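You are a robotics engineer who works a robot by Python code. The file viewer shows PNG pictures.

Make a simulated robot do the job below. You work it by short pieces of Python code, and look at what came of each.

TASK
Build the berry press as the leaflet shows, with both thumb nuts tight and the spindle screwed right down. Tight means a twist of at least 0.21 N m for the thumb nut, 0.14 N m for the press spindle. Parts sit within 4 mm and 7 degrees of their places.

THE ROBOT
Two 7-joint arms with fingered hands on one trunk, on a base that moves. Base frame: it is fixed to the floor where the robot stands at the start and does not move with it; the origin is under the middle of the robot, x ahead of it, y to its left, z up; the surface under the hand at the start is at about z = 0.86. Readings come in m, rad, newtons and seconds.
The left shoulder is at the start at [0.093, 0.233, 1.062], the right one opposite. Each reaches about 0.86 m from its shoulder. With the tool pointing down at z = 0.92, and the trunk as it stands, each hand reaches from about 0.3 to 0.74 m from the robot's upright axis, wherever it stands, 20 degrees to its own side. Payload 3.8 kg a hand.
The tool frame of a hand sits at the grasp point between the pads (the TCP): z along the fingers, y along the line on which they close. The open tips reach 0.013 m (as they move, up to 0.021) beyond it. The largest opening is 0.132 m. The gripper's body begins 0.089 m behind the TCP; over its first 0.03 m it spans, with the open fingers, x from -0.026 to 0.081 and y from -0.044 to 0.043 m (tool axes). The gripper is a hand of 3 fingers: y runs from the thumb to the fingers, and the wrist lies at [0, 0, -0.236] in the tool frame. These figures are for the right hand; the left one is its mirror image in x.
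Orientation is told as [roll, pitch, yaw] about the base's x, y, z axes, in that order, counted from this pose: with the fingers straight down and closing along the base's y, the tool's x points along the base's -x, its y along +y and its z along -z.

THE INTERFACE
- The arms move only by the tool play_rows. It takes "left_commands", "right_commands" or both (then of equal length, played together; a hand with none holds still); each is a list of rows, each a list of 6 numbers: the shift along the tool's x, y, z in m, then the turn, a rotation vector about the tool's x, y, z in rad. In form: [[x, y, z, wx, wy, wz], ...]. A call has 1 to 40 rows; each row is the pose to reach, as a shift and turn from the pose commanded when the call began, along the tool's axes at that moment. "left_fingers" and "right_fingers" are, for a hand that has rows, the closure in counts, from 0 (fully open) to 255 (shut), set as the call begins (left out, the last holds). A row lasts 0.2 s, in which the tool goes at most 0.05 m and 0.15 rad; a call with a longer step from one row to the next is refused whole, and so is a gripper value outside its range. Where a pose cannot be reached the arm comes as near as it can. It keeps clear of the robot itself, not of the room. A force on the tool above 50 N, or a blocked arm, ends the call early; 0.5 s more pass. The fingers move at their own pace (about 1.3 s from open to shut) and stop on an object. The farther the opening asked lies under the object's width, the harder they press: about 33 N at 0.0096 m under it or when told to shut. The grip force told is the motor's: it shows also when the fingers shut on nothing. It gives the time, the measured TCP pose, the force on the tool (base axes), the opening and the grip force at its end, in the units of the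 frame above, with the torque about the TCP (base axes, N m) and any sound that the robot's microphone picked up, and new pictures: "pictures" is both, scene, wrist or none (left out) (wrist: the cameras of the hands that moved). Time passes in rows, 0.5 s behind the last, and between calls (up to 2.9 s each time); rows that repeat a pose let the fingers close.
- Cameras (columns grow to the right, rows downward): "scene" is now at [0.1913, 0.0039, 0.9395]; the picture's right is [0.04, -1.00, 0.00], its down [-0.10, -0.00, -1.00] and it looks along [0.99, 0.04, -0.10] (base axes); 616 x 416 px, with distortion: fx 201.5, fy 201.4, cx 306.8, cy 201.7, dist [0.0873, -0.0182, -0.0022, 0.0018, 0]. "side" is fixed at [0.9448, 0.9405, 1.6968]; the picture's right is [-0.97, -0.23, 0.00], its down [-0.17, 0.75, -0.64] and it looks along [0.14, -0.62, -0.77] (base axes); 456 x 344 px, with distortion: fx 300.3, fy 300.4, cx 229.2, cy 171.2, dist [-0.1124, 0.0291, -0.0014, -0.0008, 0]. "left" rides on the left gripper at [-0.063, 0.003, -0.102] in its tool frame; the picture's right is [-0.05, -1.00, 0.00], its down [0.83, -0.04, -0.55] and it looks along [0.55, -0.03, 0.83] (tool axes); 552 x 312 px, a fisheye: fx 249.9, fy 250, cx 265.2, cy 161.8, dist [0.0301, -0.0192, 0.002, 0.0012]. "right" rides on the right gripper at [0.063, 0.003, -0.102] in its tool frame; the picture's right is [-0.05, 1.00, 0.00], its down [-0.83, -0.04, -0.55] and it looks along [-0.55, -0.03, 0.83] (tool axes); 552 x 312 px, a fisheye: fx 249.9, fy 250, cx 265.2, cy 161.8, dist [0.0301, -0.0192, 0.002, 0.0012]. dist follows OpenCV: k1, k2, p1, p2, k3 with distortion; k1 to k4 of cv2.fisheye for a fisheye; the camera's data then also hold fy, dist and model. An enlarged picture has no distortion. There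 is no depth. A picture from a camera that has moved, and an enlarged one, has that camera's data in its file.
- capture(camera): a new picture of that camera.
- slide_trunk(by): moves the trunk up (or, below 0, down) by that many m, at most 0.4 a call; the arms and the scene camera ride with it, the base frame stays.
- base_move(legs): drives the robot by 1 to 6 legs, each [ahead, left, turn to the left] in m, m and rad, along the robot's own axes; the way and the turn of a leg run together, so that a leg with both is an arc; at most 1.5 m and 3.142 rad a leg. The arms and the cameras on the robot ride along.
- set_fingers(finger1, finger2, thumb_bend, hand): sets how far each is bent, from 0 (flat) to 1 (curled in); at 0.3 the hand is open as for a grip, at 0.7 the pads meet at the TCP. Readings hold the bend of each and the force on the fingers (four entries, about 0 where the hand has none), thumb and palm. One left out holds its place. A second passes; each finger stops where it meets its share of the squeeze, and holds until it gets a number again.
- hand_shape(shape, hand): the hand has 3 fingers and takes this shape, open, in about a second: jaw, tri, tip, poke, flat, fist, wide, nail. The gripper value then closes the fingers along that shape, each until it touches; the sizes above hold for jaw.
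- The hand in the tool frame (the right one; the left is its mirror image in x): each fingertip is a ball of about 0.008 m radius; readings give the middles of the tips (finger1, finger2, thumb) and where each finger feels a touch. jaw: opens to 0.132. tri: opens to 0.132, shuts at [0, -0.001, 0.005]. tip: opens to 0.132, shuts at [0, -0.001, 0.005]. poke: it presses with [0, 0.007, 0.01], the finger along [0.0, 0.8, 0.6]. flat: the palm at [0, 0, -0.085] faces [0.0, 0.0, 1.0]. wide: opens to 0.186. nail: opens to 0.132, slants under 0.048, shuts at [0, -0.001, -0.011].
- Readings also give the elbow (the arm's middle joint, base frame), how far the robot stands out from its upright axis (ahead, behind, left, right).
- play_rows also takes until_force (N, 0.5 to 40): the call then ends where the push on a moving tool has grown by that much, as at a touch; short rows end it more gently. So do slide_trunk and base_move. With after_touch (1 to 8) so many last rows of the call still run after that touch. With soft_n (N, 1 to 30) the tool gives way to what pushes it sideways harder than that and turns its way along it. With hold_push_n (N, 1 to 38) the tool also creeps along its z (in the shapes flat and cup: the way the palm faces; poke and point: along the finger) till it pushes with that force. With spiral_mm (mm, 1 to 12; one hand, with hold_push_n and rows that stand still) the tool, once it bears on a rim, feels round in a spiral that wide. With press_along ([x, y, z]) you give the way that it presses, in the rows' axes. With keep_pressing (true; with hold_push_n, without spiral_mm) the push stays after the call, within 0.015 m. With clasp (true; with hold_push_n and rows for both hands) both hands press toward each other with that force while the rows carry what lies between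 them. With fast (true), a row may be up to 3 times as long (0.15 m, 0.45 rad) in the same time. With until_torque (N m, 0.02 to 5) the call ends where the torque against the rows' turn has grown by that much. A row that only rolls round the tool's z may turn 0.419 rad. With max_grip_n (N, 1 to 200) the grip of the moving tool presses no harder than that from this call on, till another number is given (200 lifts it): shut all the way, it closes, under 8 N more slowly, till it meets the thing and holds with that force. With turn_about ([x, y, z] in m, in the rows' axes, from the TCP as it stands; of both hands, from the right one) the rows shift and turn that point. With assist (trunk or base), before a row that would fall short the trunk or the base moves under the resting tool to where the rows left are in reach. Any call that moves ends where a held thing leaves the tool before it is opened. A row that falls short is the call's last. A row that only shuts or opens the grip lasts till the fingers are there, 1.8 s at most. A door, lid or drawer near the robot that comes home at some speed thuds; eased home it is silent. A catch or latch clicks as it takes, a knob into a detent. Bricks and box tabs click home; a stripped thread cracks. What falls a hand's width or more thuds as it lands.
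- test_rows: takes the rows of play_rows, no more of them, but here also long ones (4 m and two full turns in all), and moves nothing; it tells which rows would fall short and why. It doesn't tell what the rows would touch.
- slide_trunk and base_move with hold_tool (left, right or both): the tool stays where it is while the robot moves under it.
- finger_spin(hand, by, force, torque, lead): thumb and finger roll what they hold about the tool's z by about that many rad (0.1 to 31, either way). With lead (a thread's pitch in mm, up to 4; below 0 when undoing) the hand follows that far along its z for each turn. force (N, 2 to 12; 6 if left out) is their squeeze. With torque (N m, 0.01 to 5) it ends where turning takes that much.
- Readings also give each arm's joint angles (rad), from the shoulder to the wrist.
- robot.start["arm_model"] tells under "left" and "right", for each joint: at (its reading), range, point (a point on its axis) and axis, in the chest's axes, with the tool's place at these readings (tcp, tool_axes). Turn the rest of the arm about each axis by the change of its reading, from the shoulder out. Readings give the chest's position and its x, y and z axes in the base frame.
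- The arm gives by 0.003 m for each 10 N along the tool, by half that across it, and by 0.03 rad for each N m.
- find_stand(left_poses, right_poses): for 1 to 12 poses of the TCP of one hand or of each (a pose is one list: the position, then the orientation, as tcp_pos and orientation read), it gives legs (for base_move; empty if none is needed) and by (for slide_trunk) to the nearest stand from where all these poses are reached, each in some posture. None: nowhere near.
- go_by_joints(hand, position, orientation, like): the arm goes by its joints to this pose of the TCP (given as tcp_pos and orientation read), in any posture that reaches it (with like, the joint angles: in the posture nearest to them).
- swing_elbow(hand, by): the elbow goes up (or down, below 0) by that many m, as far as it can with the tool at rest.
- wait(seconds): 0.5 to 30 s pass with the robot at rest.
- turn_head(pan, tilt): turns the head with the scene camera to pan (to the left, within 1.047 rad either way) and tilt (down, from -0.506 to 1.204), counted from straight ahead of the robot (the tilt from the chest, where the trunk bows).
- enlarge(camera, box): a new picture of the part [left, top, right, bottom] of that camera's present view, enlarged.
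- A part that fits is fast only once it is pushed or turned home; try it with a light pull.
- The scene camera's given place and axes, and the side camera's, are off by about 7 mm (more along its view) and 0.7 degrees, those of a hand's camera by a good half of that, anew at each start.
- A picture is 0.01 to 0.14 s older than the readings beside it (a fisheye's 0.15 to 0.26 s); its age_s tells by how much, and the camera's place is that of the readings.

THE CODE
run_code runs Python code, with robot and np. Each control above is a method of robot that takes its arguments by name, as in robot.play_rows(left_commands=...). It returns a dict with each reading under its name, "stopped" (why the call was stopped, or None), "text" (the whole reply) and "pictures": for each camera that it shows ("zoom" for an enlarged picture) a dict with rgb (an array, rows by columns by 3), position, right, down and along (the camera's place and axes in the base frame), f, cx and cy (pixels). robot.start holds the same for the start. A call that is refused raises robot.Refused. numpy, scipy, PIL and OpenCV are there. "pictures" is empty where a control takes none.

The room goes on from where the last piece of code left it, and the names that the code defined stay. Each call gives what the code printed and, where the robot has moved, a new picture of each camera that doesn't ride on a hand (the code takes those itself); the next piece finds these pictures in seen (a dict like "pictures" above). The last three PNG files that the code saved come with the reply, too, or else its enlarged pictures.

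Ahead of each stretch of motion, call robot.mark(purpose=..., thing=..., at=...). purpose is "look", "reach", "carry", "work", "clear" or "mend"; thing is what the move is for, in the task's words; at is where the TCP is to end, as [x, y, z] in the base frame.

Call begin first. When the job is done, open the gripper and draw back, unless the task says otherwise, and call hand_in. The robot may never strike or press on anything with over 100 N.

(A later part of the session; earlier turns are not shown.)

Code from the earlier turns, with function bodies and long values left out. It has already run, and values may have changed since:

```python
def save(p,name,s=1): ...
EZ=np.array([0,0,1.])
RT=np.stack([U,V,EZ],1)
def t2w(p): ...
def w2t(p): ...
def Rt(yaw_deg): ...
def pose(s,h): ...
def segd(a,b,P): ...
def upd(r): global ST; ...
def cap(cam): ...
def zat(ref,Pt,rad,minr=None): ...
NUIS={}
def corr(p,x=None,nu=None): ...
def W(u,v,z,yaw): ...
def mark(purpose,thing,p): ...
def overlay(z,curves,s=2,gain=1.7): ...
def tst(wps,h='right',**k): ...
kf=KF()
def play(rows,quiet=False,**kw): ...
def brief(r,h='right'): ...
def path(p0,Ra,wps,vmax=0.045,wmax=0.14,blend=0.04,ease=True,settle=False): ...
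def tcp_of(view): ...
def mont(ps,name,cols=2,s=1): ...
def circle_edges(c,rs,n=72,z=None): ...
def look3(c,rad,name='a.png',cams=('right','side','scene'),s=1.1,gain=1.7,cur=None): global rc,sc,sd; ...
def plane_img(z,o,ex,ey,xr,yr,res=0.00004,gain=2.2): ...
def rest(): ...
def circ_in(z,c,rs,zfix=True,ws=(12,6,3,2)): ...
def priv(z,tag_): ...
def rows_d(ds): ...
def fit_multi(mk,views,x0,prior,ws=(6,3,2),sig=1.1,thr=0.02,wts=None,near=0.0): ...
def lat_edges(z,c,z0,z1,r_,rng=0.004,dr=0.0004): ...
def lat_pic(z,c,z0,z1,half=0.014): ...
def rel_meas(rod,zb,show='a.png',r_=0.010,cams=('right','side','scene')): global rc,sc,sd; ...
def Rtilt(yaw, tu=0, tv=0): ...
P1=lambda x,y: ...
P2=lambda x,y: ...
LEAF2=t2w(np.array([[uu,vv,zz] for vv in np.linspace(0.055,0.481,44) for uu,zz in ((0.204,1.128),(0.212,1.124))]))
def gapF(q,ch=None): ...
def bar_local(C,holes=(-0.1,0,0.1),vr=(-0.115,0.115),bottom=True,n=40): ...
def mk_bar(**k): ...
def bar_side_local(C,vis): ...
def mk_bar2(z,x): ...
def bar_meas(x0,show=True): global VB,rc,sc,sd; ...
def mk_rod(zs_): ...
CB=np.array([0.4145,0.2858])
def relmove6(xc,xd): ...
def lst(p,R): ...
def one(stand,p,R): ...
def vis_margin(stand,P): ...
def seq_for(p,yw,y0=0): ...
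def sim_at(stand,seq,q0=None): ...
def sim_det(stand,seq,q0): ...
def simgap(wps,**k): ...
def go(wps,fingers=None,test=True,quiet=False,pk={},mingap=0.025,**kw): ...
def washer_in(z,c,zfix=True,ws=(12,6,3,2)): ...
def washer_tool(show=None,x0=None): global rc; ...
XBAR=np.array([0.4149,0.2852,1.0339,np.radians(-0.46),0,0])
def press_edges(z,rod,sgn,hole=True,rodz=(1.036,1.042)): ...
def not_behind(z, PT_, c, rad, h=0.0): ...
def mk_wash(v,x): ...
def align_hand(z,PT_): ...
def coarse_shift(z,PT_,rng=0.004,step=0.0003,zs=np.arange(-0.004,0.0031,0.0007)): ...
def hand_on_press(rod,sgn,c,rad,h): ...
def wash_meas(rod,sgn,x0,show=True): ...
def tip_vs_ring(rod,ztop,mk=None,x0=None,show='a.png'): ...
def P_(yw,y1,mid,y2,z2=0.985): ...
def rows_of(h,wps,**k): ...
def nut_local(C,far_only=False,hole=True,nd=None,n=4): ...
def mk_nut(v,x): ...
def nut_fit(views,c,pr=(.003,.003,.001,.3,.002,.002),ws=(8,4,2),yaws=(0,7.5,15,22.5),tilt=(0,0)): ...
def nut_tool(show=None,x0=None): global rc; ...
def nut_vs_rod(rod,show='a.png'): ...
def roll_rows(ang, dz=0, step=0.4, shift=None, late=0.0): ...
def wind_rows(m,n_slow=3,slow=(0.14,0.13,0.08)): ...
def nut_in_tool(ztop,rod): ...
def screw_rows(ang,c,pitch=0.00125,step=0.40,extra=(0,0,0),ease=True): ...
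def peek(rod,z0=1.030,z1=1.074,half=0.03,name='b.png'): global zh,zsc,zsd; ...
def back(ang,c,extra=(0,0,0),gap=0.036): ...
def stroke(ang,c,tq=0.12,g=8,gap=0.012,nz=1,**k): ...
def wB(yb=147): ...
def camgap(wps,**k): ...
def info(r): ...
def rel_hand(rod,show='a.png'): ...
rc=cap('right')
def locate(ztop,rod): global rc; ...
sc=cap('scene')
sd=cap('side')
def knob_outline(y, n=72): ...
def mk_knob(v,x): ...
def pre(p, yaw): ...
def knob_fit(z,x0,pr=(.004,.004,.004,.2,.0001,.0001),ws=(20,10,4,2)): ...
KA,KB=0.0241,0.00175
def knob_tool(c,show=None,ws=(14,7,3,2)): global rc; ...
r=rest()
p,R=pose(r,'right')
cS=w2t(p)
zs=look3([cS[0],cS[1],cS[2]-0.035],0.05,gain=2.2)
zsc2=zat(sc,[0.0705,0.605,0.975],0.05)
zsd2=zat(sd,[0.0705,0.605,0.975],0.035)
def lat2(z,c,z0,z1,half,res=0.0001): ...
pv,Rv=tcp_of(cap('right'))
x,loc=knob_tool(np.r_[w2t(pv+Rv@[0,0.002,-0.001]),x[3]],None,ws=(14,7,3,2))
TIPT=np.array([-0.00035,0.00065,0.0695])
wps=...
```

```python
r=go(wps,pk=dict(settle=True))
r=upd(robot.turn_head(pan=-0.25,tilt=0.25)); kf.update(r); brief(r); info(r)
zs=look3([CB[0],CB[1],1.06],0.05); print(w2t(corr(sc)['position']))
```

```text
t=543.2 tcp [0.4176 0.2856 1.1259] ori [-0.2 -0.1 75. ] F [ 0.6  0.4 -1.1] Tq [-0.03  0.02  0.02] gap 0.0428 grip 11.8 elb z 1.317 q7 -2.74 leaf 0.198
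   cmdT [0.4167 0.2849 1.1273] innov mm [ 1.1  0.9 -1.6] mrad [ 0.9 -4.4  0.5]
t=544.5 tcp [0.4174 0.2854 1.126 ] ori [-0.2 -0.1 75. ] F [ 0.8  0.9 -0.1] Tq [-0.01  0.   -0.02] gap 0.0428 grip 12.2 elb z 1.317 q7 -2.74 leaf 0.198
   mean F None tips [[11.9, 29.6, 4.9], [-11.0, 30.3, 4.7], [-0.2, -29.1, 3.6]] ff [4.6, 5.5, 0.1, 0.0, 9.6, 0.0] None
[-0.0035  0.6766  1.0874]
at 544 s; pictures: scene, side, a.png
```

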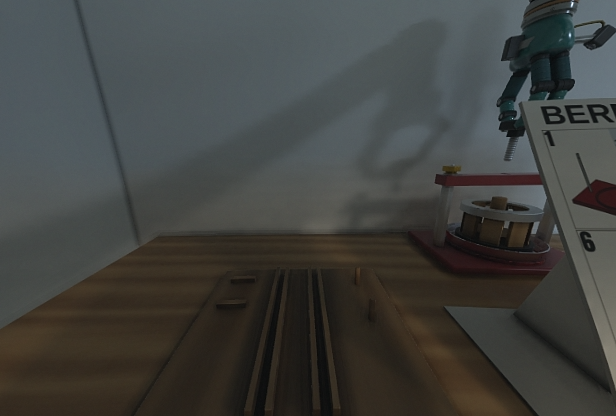

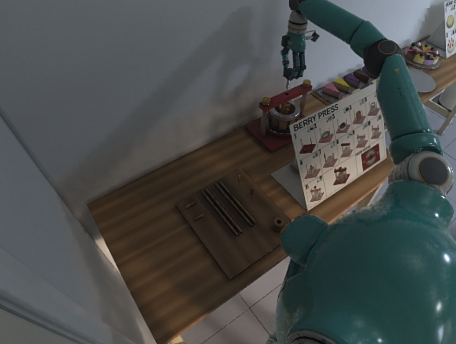

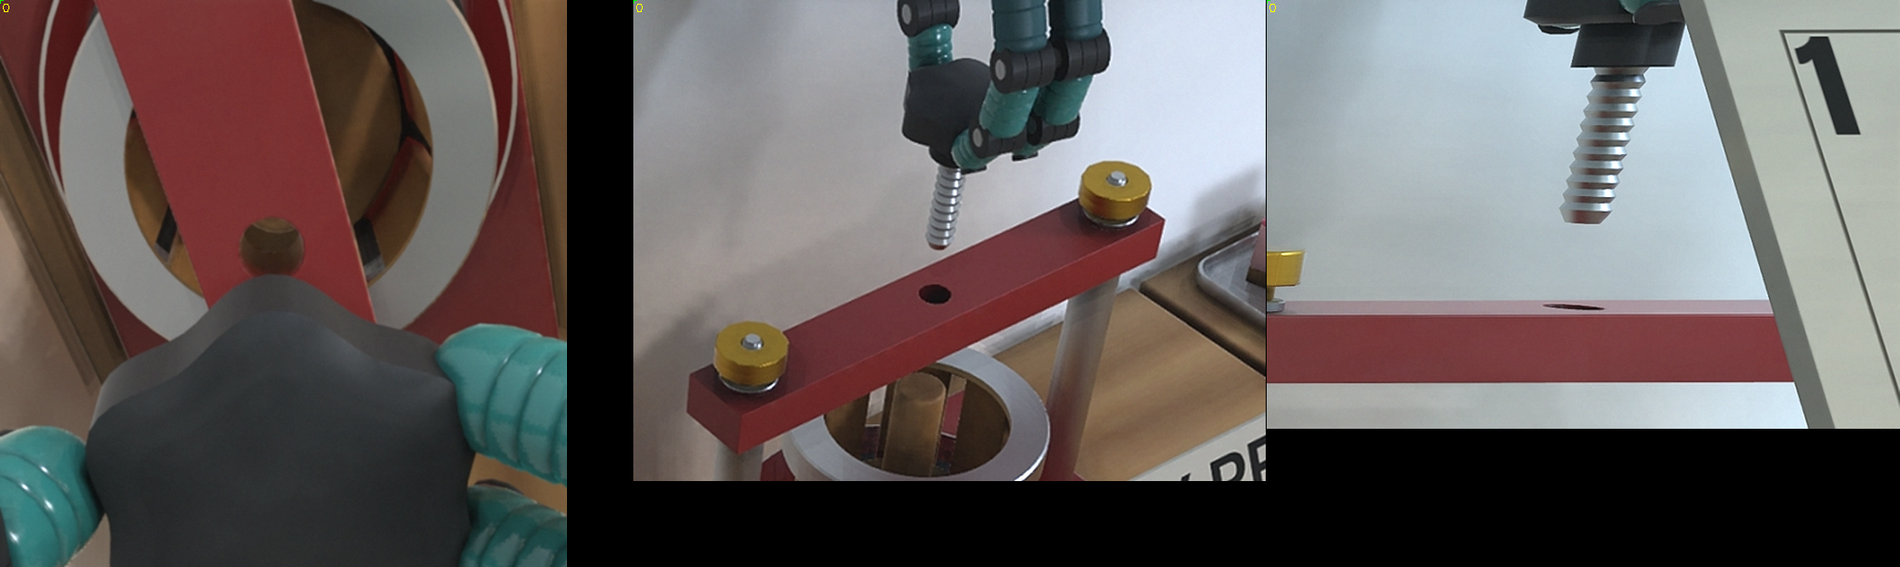

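```python
zh,zsd,zsc=zs
def sp_pics(z0=1.02,z1=1.10,name='b.png'):
    global zsc2,zsd2
    zsc2=zat(sc,[CB[0],CB[1],(z0+z1)/2],0.03); zsd2=zat(sd,[CB[0],CB[1],(z0+z1)/2],0.03)
    mont([lat2(zsc2,CB,z0,z1,0.022,0.00007),lat2(zsd2,CB,z0,z1,0.022,0.00007)],name,2)
sp_pics()
z=priv(zat(rc,[CB[0],CB[1],1.034],0.015),'ho'); NUIS.pop(z['key'],None); pv,Rv=tcp_of(rc)
xh,res,n=circ_in(z,np.r_[XBAR[:2],1.0339],[0.0067],ws=(30,14,6,3,2)); print(xh,res,n,'hole in tool',Rv.T@(t2w(xh[:3])-pv),w2t(pv))
save(overlay(z,[circle_edges(xh,[0.0067],48)[0]],1.3,2),'a.png')
x,loc=knob_tool(np.r_[w2t(pv+Rv@[0,0.002,-0.002]),np.radians(75+1.5-180)],None,ws=(14,7,3,2))
```

```text
view dir [ 0.73  -0.683  0.   ]
view dir [ 0.67  -0.743  0.   ]
[0.4155 0.283  1.0339] 0.06 [33] hole in tool [0.0022 0.0008 0.093 ] [0.4166 0.2849 1.1269]
knob [0.4149 0.2863 1.1279] -103.3 0.07 [43] in tool mm [-0.9  2.1 -1. ]
at 544 s; pictures: b.png, a.png
```

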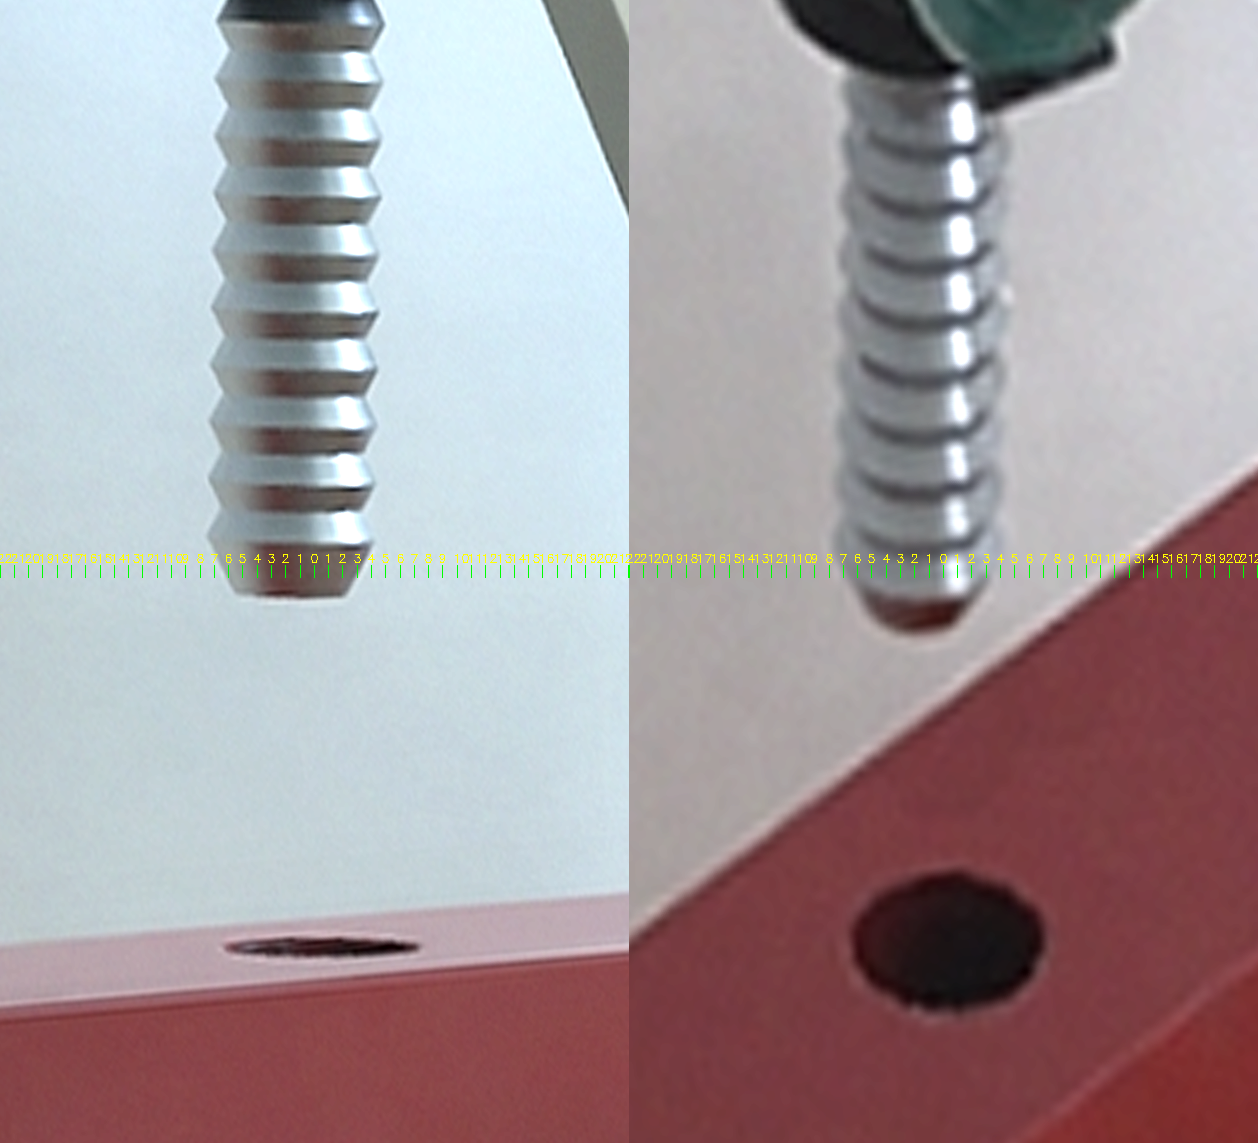

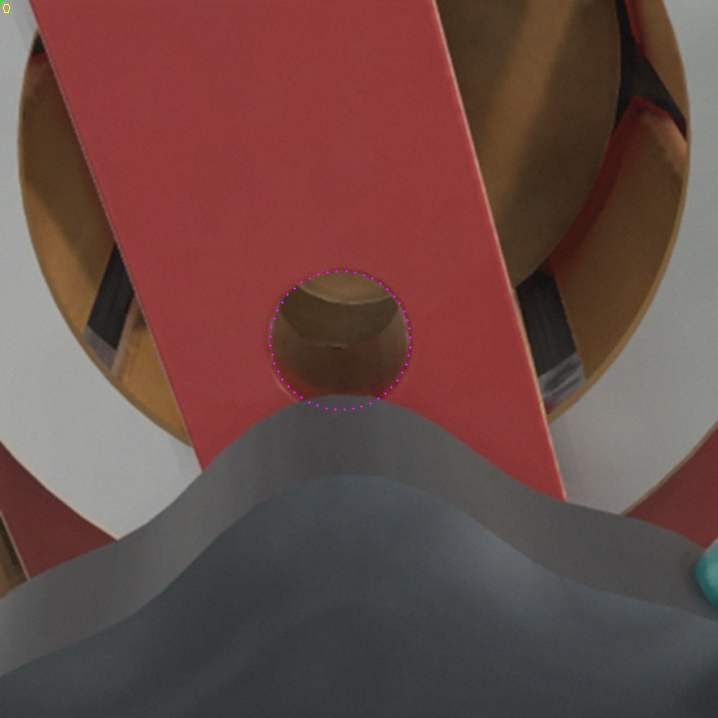

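```python
r=play(rows_d([(-0.0005,-0.0007,-0.007),(-0.001,-0.0015,-0.015),(-0.0013,-0.002,-0.02),(-0.0013,-0.002,-0.0213)])); r=rest(); brief(r)
sc=cap('scene'); sd=cap('side'); sp_pics(1.015,1.075)
```

```text
t=545.6 tcp [0.416  0.2833 1.1037] ori [-0.2 -0.1 75. ] F [-0.8 -0.8 -0.7] Tq [-0.01 -0.01  0.04] gap 0.0428 grip 12.8 elb z 1.305 q7 -2.72 leaf 0.187
   cmdT [0.4155 0.283  1.1055] innov mm [ 0.6  0.3 -2.1] mrad [ 0.4 -3.8 -0.1]
t=546.1 tcp [0.416  0.2834 1.1039] ori [-0.2 -0.1 75. ] F [ 0.4  0.2 -1. ] Tq [ 0.01 -0.01  0.01] gap 0.0428 grip 11.6 elb z 1.305 q7 -2.72 leaf 0.187
view dir [ 0.73  -0.683  0.   ]
view dir [ 0.67  -0.743  0.   ]
at 546 s; pictures: scene, side, b.png
```

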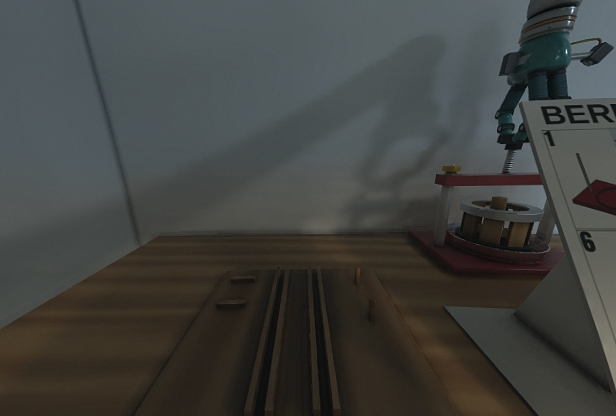

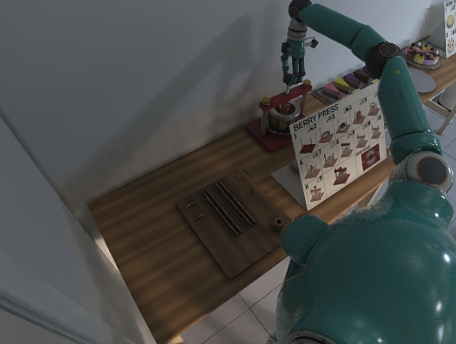

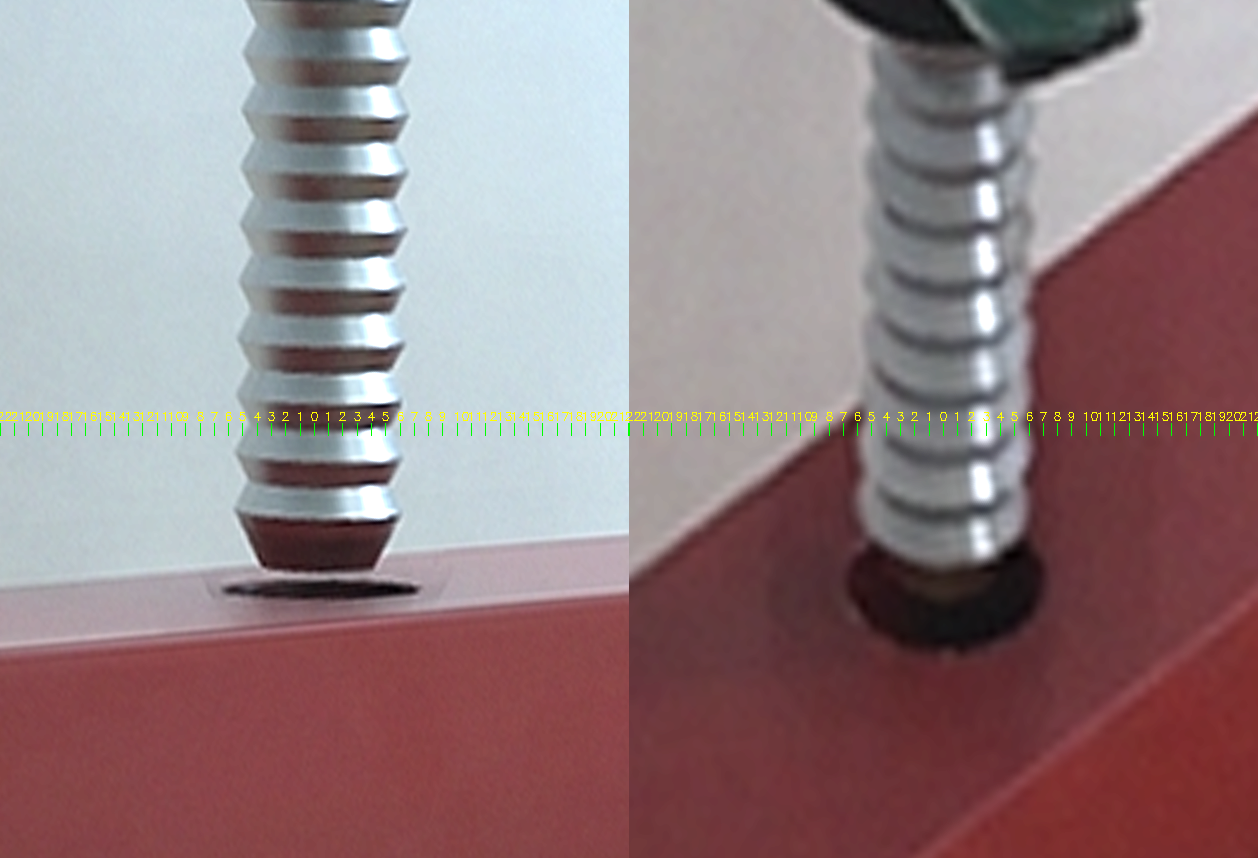

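```python
r=play(rows_d([(0,-0.0002,-0.0005*k) for k in range(1,9)]),hold_push_n=2.5); info(r)
sc=cap('scene'); sd=cap('side'); sp_pics(1.005,1.085)
```

```text
KF reset [ 0.0016 -0.0008 -0.0101 -0.0022 -0.0025 -0.0002]
t=548.0 tcp [0.4173 0.2833 1.0913] ori [-0.2 -0.1 75. ] F [ 0.1  0.1 -1. ] Tq [0.01 0.03 0.04] gap 0.0428 grip 11.6 elb z 1.301 q7 -2.71 leaf 0.181
   cmdT [0.4173 0.2833 1.0913] innov mm [  1.7   0.5 -10.1] mrad [-0.  -3.3 -0.2]
   mean F None tips [[11.9, 29.6, 4.9], [-11.0, 30.3, 4.7], [-0.2, -29.1, 3.6]] ff [4.7, 5.5, 0.1, 0.0, 9.6, 0.0] [5.76, -0.175]
view dir [ 0.73  -0.683  0.   ]
view dir [ 0.67  -0.743  0.   ]
at 548 s; pictures: scene, side, b.png
```

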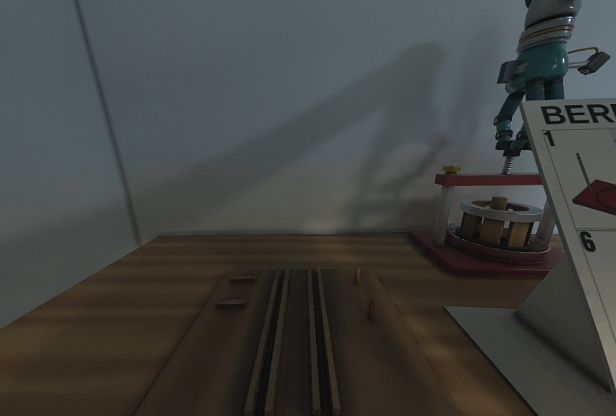

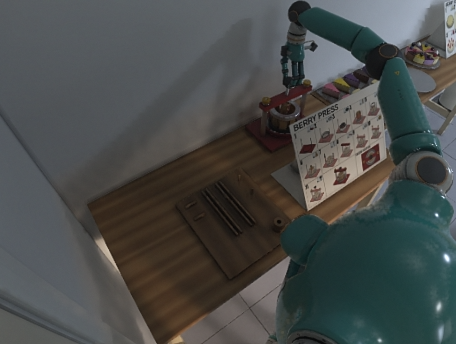

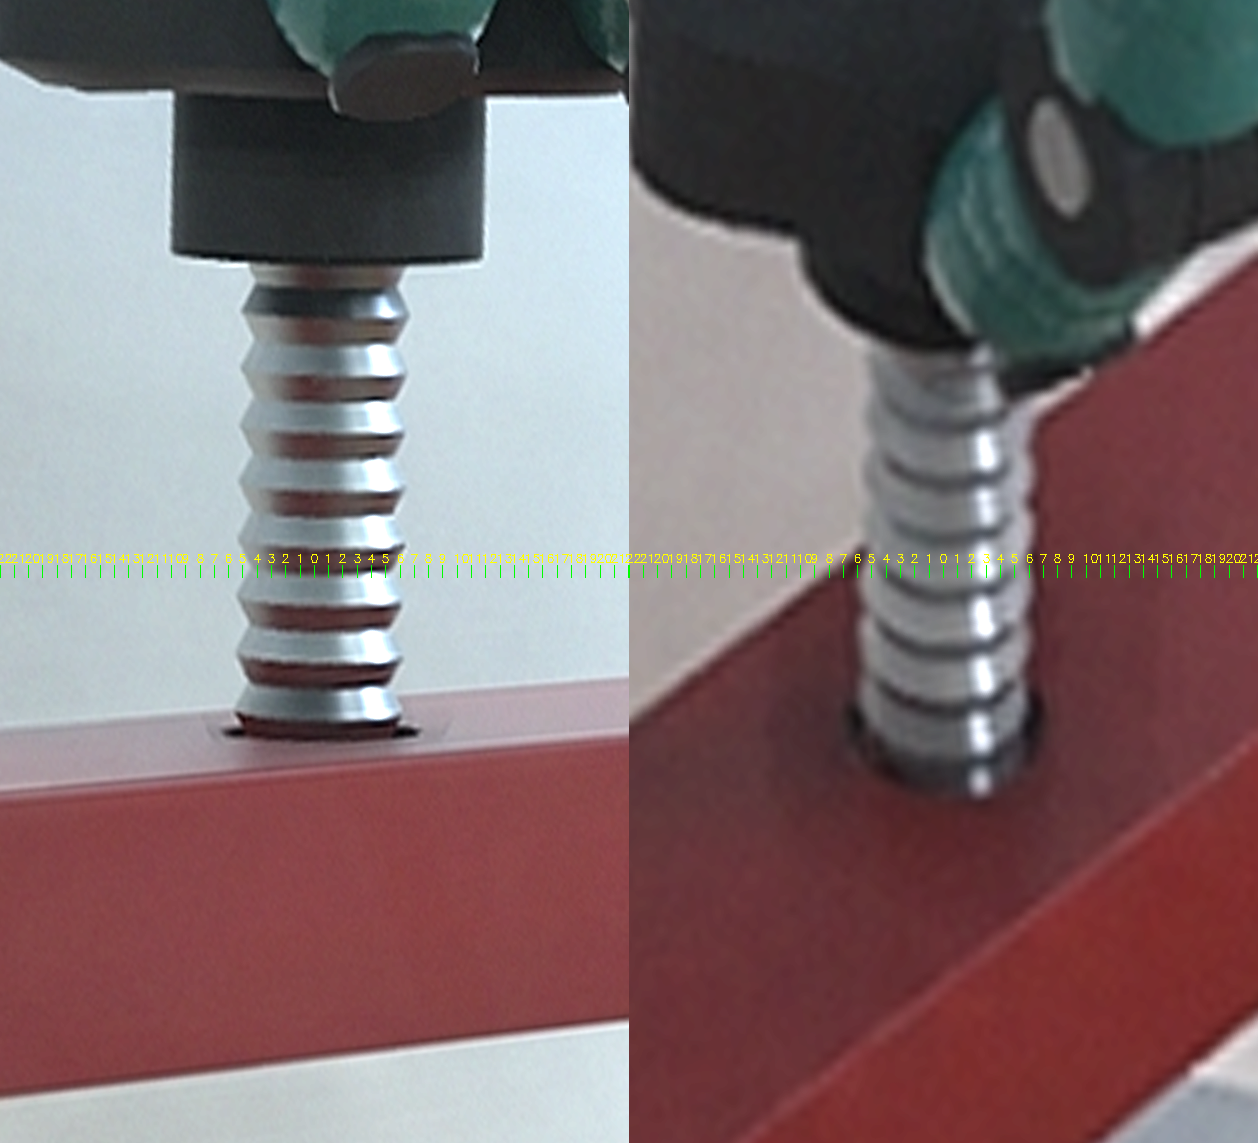

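```python
r=play([[0,-0.00003*k,0.0004*k,0,0,0] for k in range(1,9)]+[[0,-0.00024,0.0032,0,0,0]]*3,hold_push_n=2.5); info(r)
sc=cap('scene'); sd=cap('side'); sp_pics(0.995,1.085)
```

```text
KF reset [-0.0011  0.0003 -0.0108  0.0008  0.0005  0.    ]
t=550.5 tcp [0.4171 0.2827 1.0779] ori [-0.2 -0.1 75. ] F [ 3.6 -0.6  1.9] Tq [ 0.05  0.06 -0.01] gap 0.0424 grip 12.1 elb z 1.298 q7 -2.70 leaf 0.173
   cmdT [0.4165 0.2828 1.0773] innov mm [ -1.   -0.5 -10.8] mrad [0.3 1.  0. ]
   mean F [ 1.  -0.  -0.2] tips [[11.5, 27.4, 4.0], [-12.1, 28.9, 4.8], [0.3, -29.7, 4.2]] ff [4.2, 5.5, 0.0, 0.1, 11.8, 0.1] [5.76, -0.175]
view dir [ 0.73  -0.683  0.   ]
view dir [ 0.67  -0.743  0.   ]
at 551 s; pictures: scene, side, b.png
```

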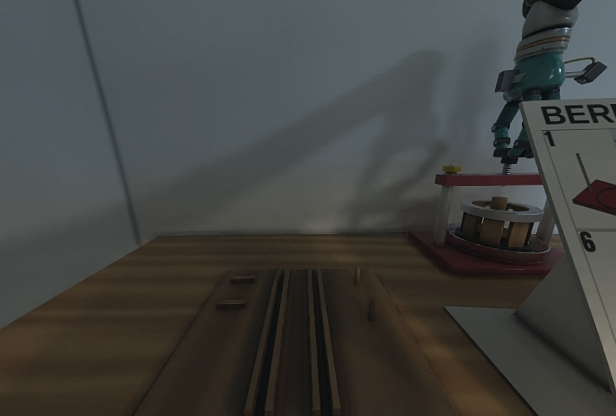

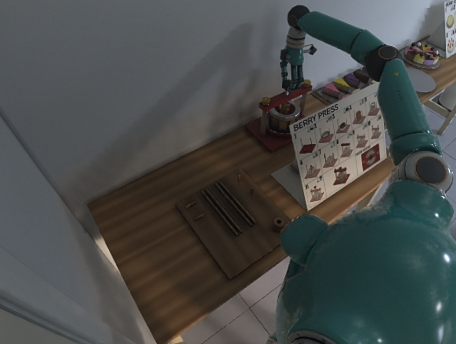

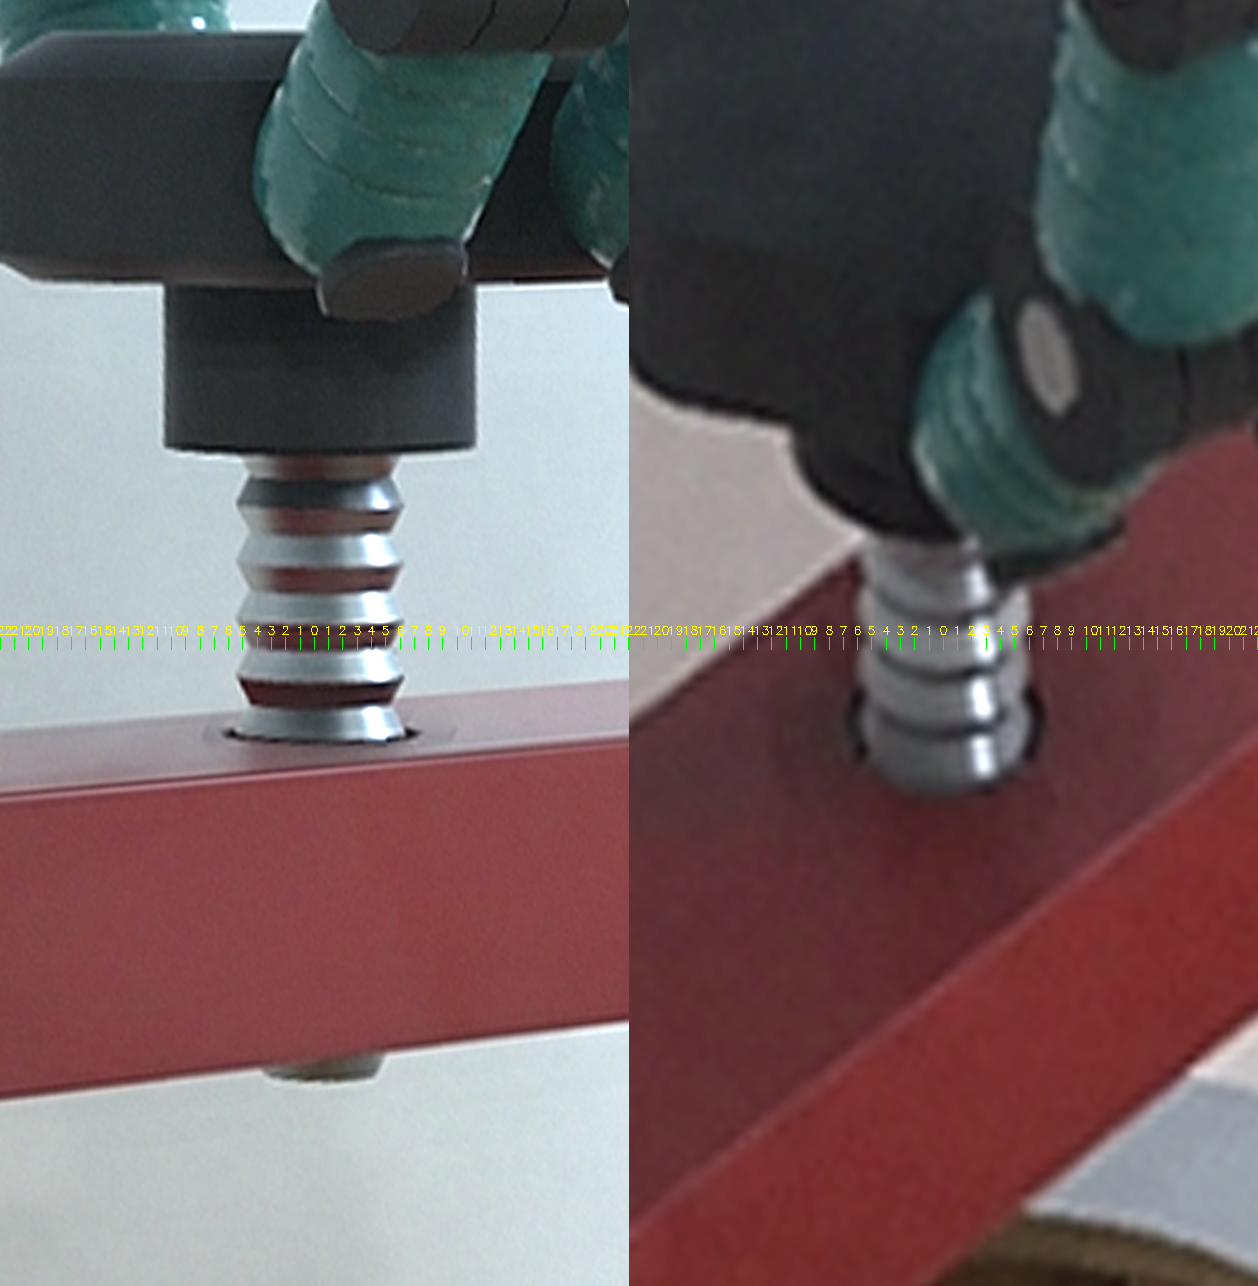

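```python
def klocate(phi=None):
    global rc
    rc=cap('right'); pv,Rv=tcp_of(rc); yv=np.arctan2(*(Rv[:,1]@RT)[1::-1]); best=None
    z=priv(zat(rc,w2t(pv),0.04),'kn'); NUIS.pop(z['key'],None)
    for a in ([yv+np.pi/6] if phi is None else phi):
        x,res,n=knob_fit(z,np.r_[w2t(pv+Rv@[0,0.0005,-0.0015]),a,KA,KB],(.004,.004,.003,.2,1e-5,1e-5),ws=(24,12,6,3,2))
        if best is None or res/n[0]<best[1]/best[2][0]: best=(x,res,n)
    x,res,n=best; loc=Rv.T@(t2w(x[:3])-pv); da=(np.degrees(x[3]-yv-np.pi/6)+30)%60-30
    print('knob',x[:3],'turn vs hand %.1f'%da,res,n,'in tool mm',(loc*1000).round(1)); return loc,da,z,x
def kpeek(z0=0.98,z1=1.09):
    global sc,sd
    sc=cap('scene'); sd=cap('side'); zc=zat(sc,[CB[0],CB[1],(z0+z1)/2],0.06); zh=zat(cap('right'),w2t(kf.p),0.05)
    q=corr(zc); cw=t2w([CB[0],CB[1],0]); d=cw-q['position']; d[2]=0; d/=np.linalg.norm(d); e=np.cross(d,EZ)
    mont([plane_img(zc,cw+[0,0,(z0+z1)/2],e,EZ,(-0.05,0.05),(-(z1-z0)/2,(z1-z0)/2),res=0.000125,gain=1.9),overlay(zh,[],1.3,2.2)],'b.png',2)
c,da,z,x=klocate()
mark('work','press spindle',[CB[0]+0.001,CB[1]-0.002,1.058])
assert np.linalg.norm(c[:2])<0.003
rows=screw_rows(5.5,c[:2],pitch=0.004); print(robot.test_rows(right_commands=rows)['text'][:100])
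r=play(rows,fast=True,until_torque=0.12,max_grip_n=8); info(r); kpeek()
```

```text
knob [0.4154 0.2836 1.0786] turn vs hand 1.6 0.038 [53] in tool mm [-0.4  1.5 -1.6]
every row is in reach
right fingertips at the last pose, as now bent (base frame): [[0.92, -0.008, 1
t=553.9 tcp [0.4192 0.2853 1.0735] ori [ -0.3   0.4 119.9] F [ 3.  -0.2  2.9] Tq [ 0.02 -0.01  0.03] gap 0.0428 grip 8.0 elb z 1.322 q7 2.74 leaf 0.192
   cmdT [0.4178 0.2847 1.0732] innov mm [ 2.   1.3 -1.2] mrad [-4.7 -4.4  0.8]
   mean F None tips [[11.5, 27.4, 4.0], [-12.1, 28.9, 4.8], [0.3, -29.7, 4.2]] ff [3.0, 3.4, 0.0, 0.0, 7.5, 0.0] [0.349, -5.76]
at 554 s; pictures: scene, side, b.png
```

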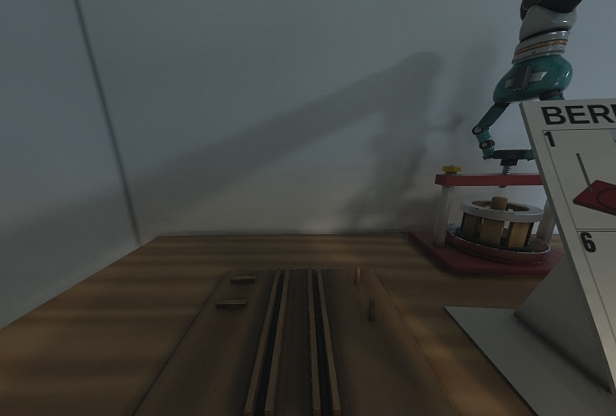

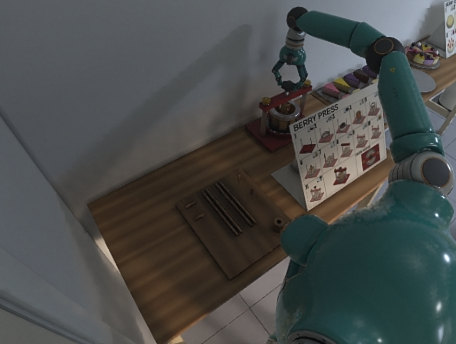

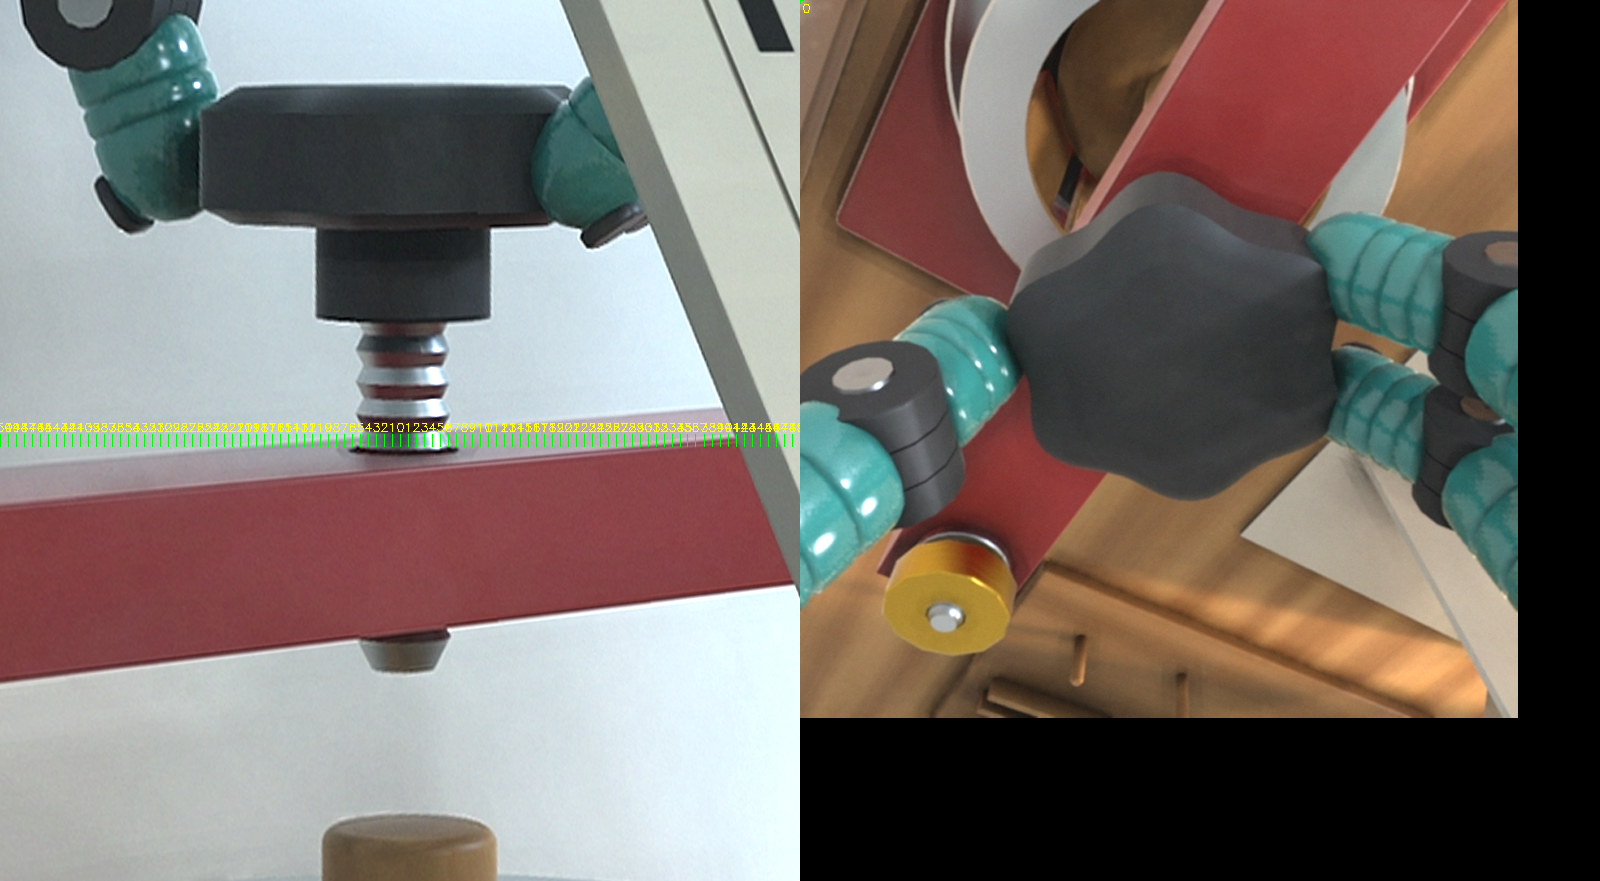

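```python
A5=5*np.pi/3
def kcycle(ang=A5,last=False):
    c,da,z,x=klocate()
    ex=np.r_[np.clip(np.array([-0.0002,0.0008])-c[:2],-0.0008,0.0008),np.clip(c[2]+0.0014,-0.001,0.001)]
    r=back(A5+np.radians(np.clip(da,-3,3)),c[:2],ex,gap=0.060); assert r['stopped'] is None
    c,da,z,x=klocate(); assert np.linalg.norm(c[:2])<0.0025 and abs(c[2]+0.0014)<0.003 and abs(da)<8
    if last: return c
    r=stroke(ang,c[:2],tq=0.10,gap=0.036,nz=2,pitch=0.004); assert r['stopped'] is None
kcycle(); kcycle(); kpeek()
```

```text
knob [0.418  0.2789 1.0809] turn vs hand 2.4 0.094 [34] in tool mm [ 5.6  1.6 -8.2]
t=559.6 tcp [0.4202 0.2836 1.0744] ori [-0.3 -0.1 62.3] F [ 0.8 -0.1  0. ] Tq [ 0.04 -0.    0.01] gap 0.0598 grip 0.0 elb z 1.287 q7 -2.48 leaf 0.168
   cmdT [0.4214 0.2831 1.0743] innov mm [-1.9  0.7  0.1] mrad [ 0.7  0.3 -0.8]
knob [0.4168 0.2789 1.0793] turn vs hand -0.3 0.114 [39] in tool mm [ 4.4  0.7 -6.7]
Traceback (most recent call last):
  File "code240", line 9, in <module>
    kcycle(); kcycle(); kpeek()
    ~~~~~~^^
  File "code240", line 6, in kcycle
    c,da,z,x=klocate(); assert np.linalg.norm(c[:2])<0.0025 and abs(c[2]+0.0014)<0.003 and abs(da)<8
                               ^^^^^^^^^^^^^^^^^^^^^^^^^^^^^^^^^^^^^^^^^^^^^^^^^^^^^^^^^^^^^^^^^^^^^
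AssertionError
at 560 s; pictures: scene, side, 1859_zoom.png, 1862_zoom.png
```

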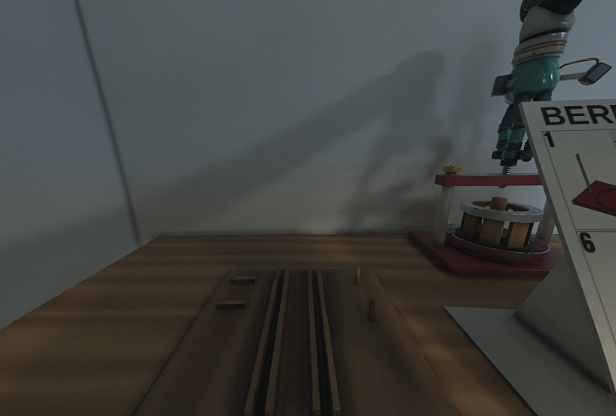

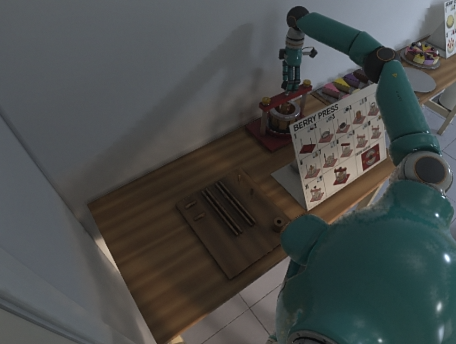

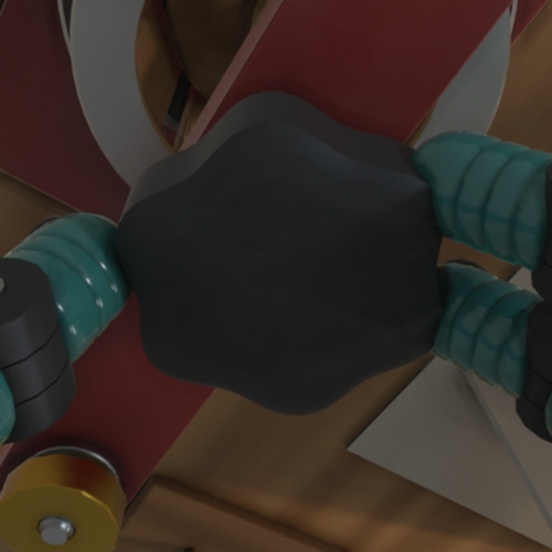

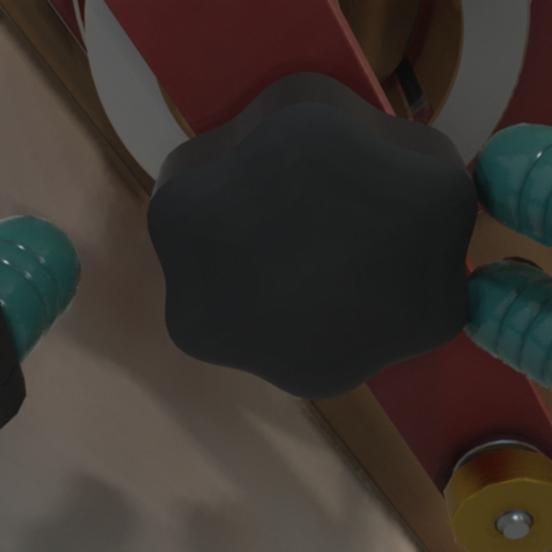

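```python
def mk_knob2(v,x):
    P,T=knob_outline(x); C=corr(v)['position']; N=np.cross(T,EZ); f=((C-P)*N).sum(1)/np.linalg.norm((C-P)[:,:2],axis=1)
    near=f>0.25; far=f<0.05
    def fn(y):
        P,T=knob_outline(y); return np.vstack([P[far],P[near]-[0,0,0.0125]]),np.vstack([T[far],T[near]])
    return fn
def klocate(show=None,guess=(0,0.001,-0.0015)):
    global rc
    rc=cap('right'); pv,Rv=tcp_of(rc); yv=np.arctan2(*(Rv[:,1]@RT)[1::-1])
    z=priv(zat(rc,w2t(pv),0.04),'kn'); NUIS.pop(z['key'],None)
    x,res,n=fit_multi(mk_knob2,[z],np.r_[w2t(pv+Rv@np.array(guess)),yv+np.pi/6,KA,KB],(.004,.004,.003,.2,1e-5,1e-5),ws=(24,12,6,3,2))
    loc=Rv.T@(t2w(x[:3])-pv); da=(np.degrees(x[3]-yv-np.pi/6)+30)%60-30
    print('knob',x[:3],'turn vs hand %.1f'%da,res,n,'in tool mm',(loc*1000).round(1))
    if show: save(overlay(z,[mk_knob2(z,x)(x)[0]],1.3,2.3),show)
    return loc,da,z,x
c,da,z,x=klocate('a.png',(0,0.005,-0.001)); kpeek()
```

```text
knob [0.4138 0.2838 1.0734] turn vs hand 0.8 0.039 [65] in tool mm [ 1.4  5.7 -0.8]
at 560 s; pictures: a.png, b.png
```

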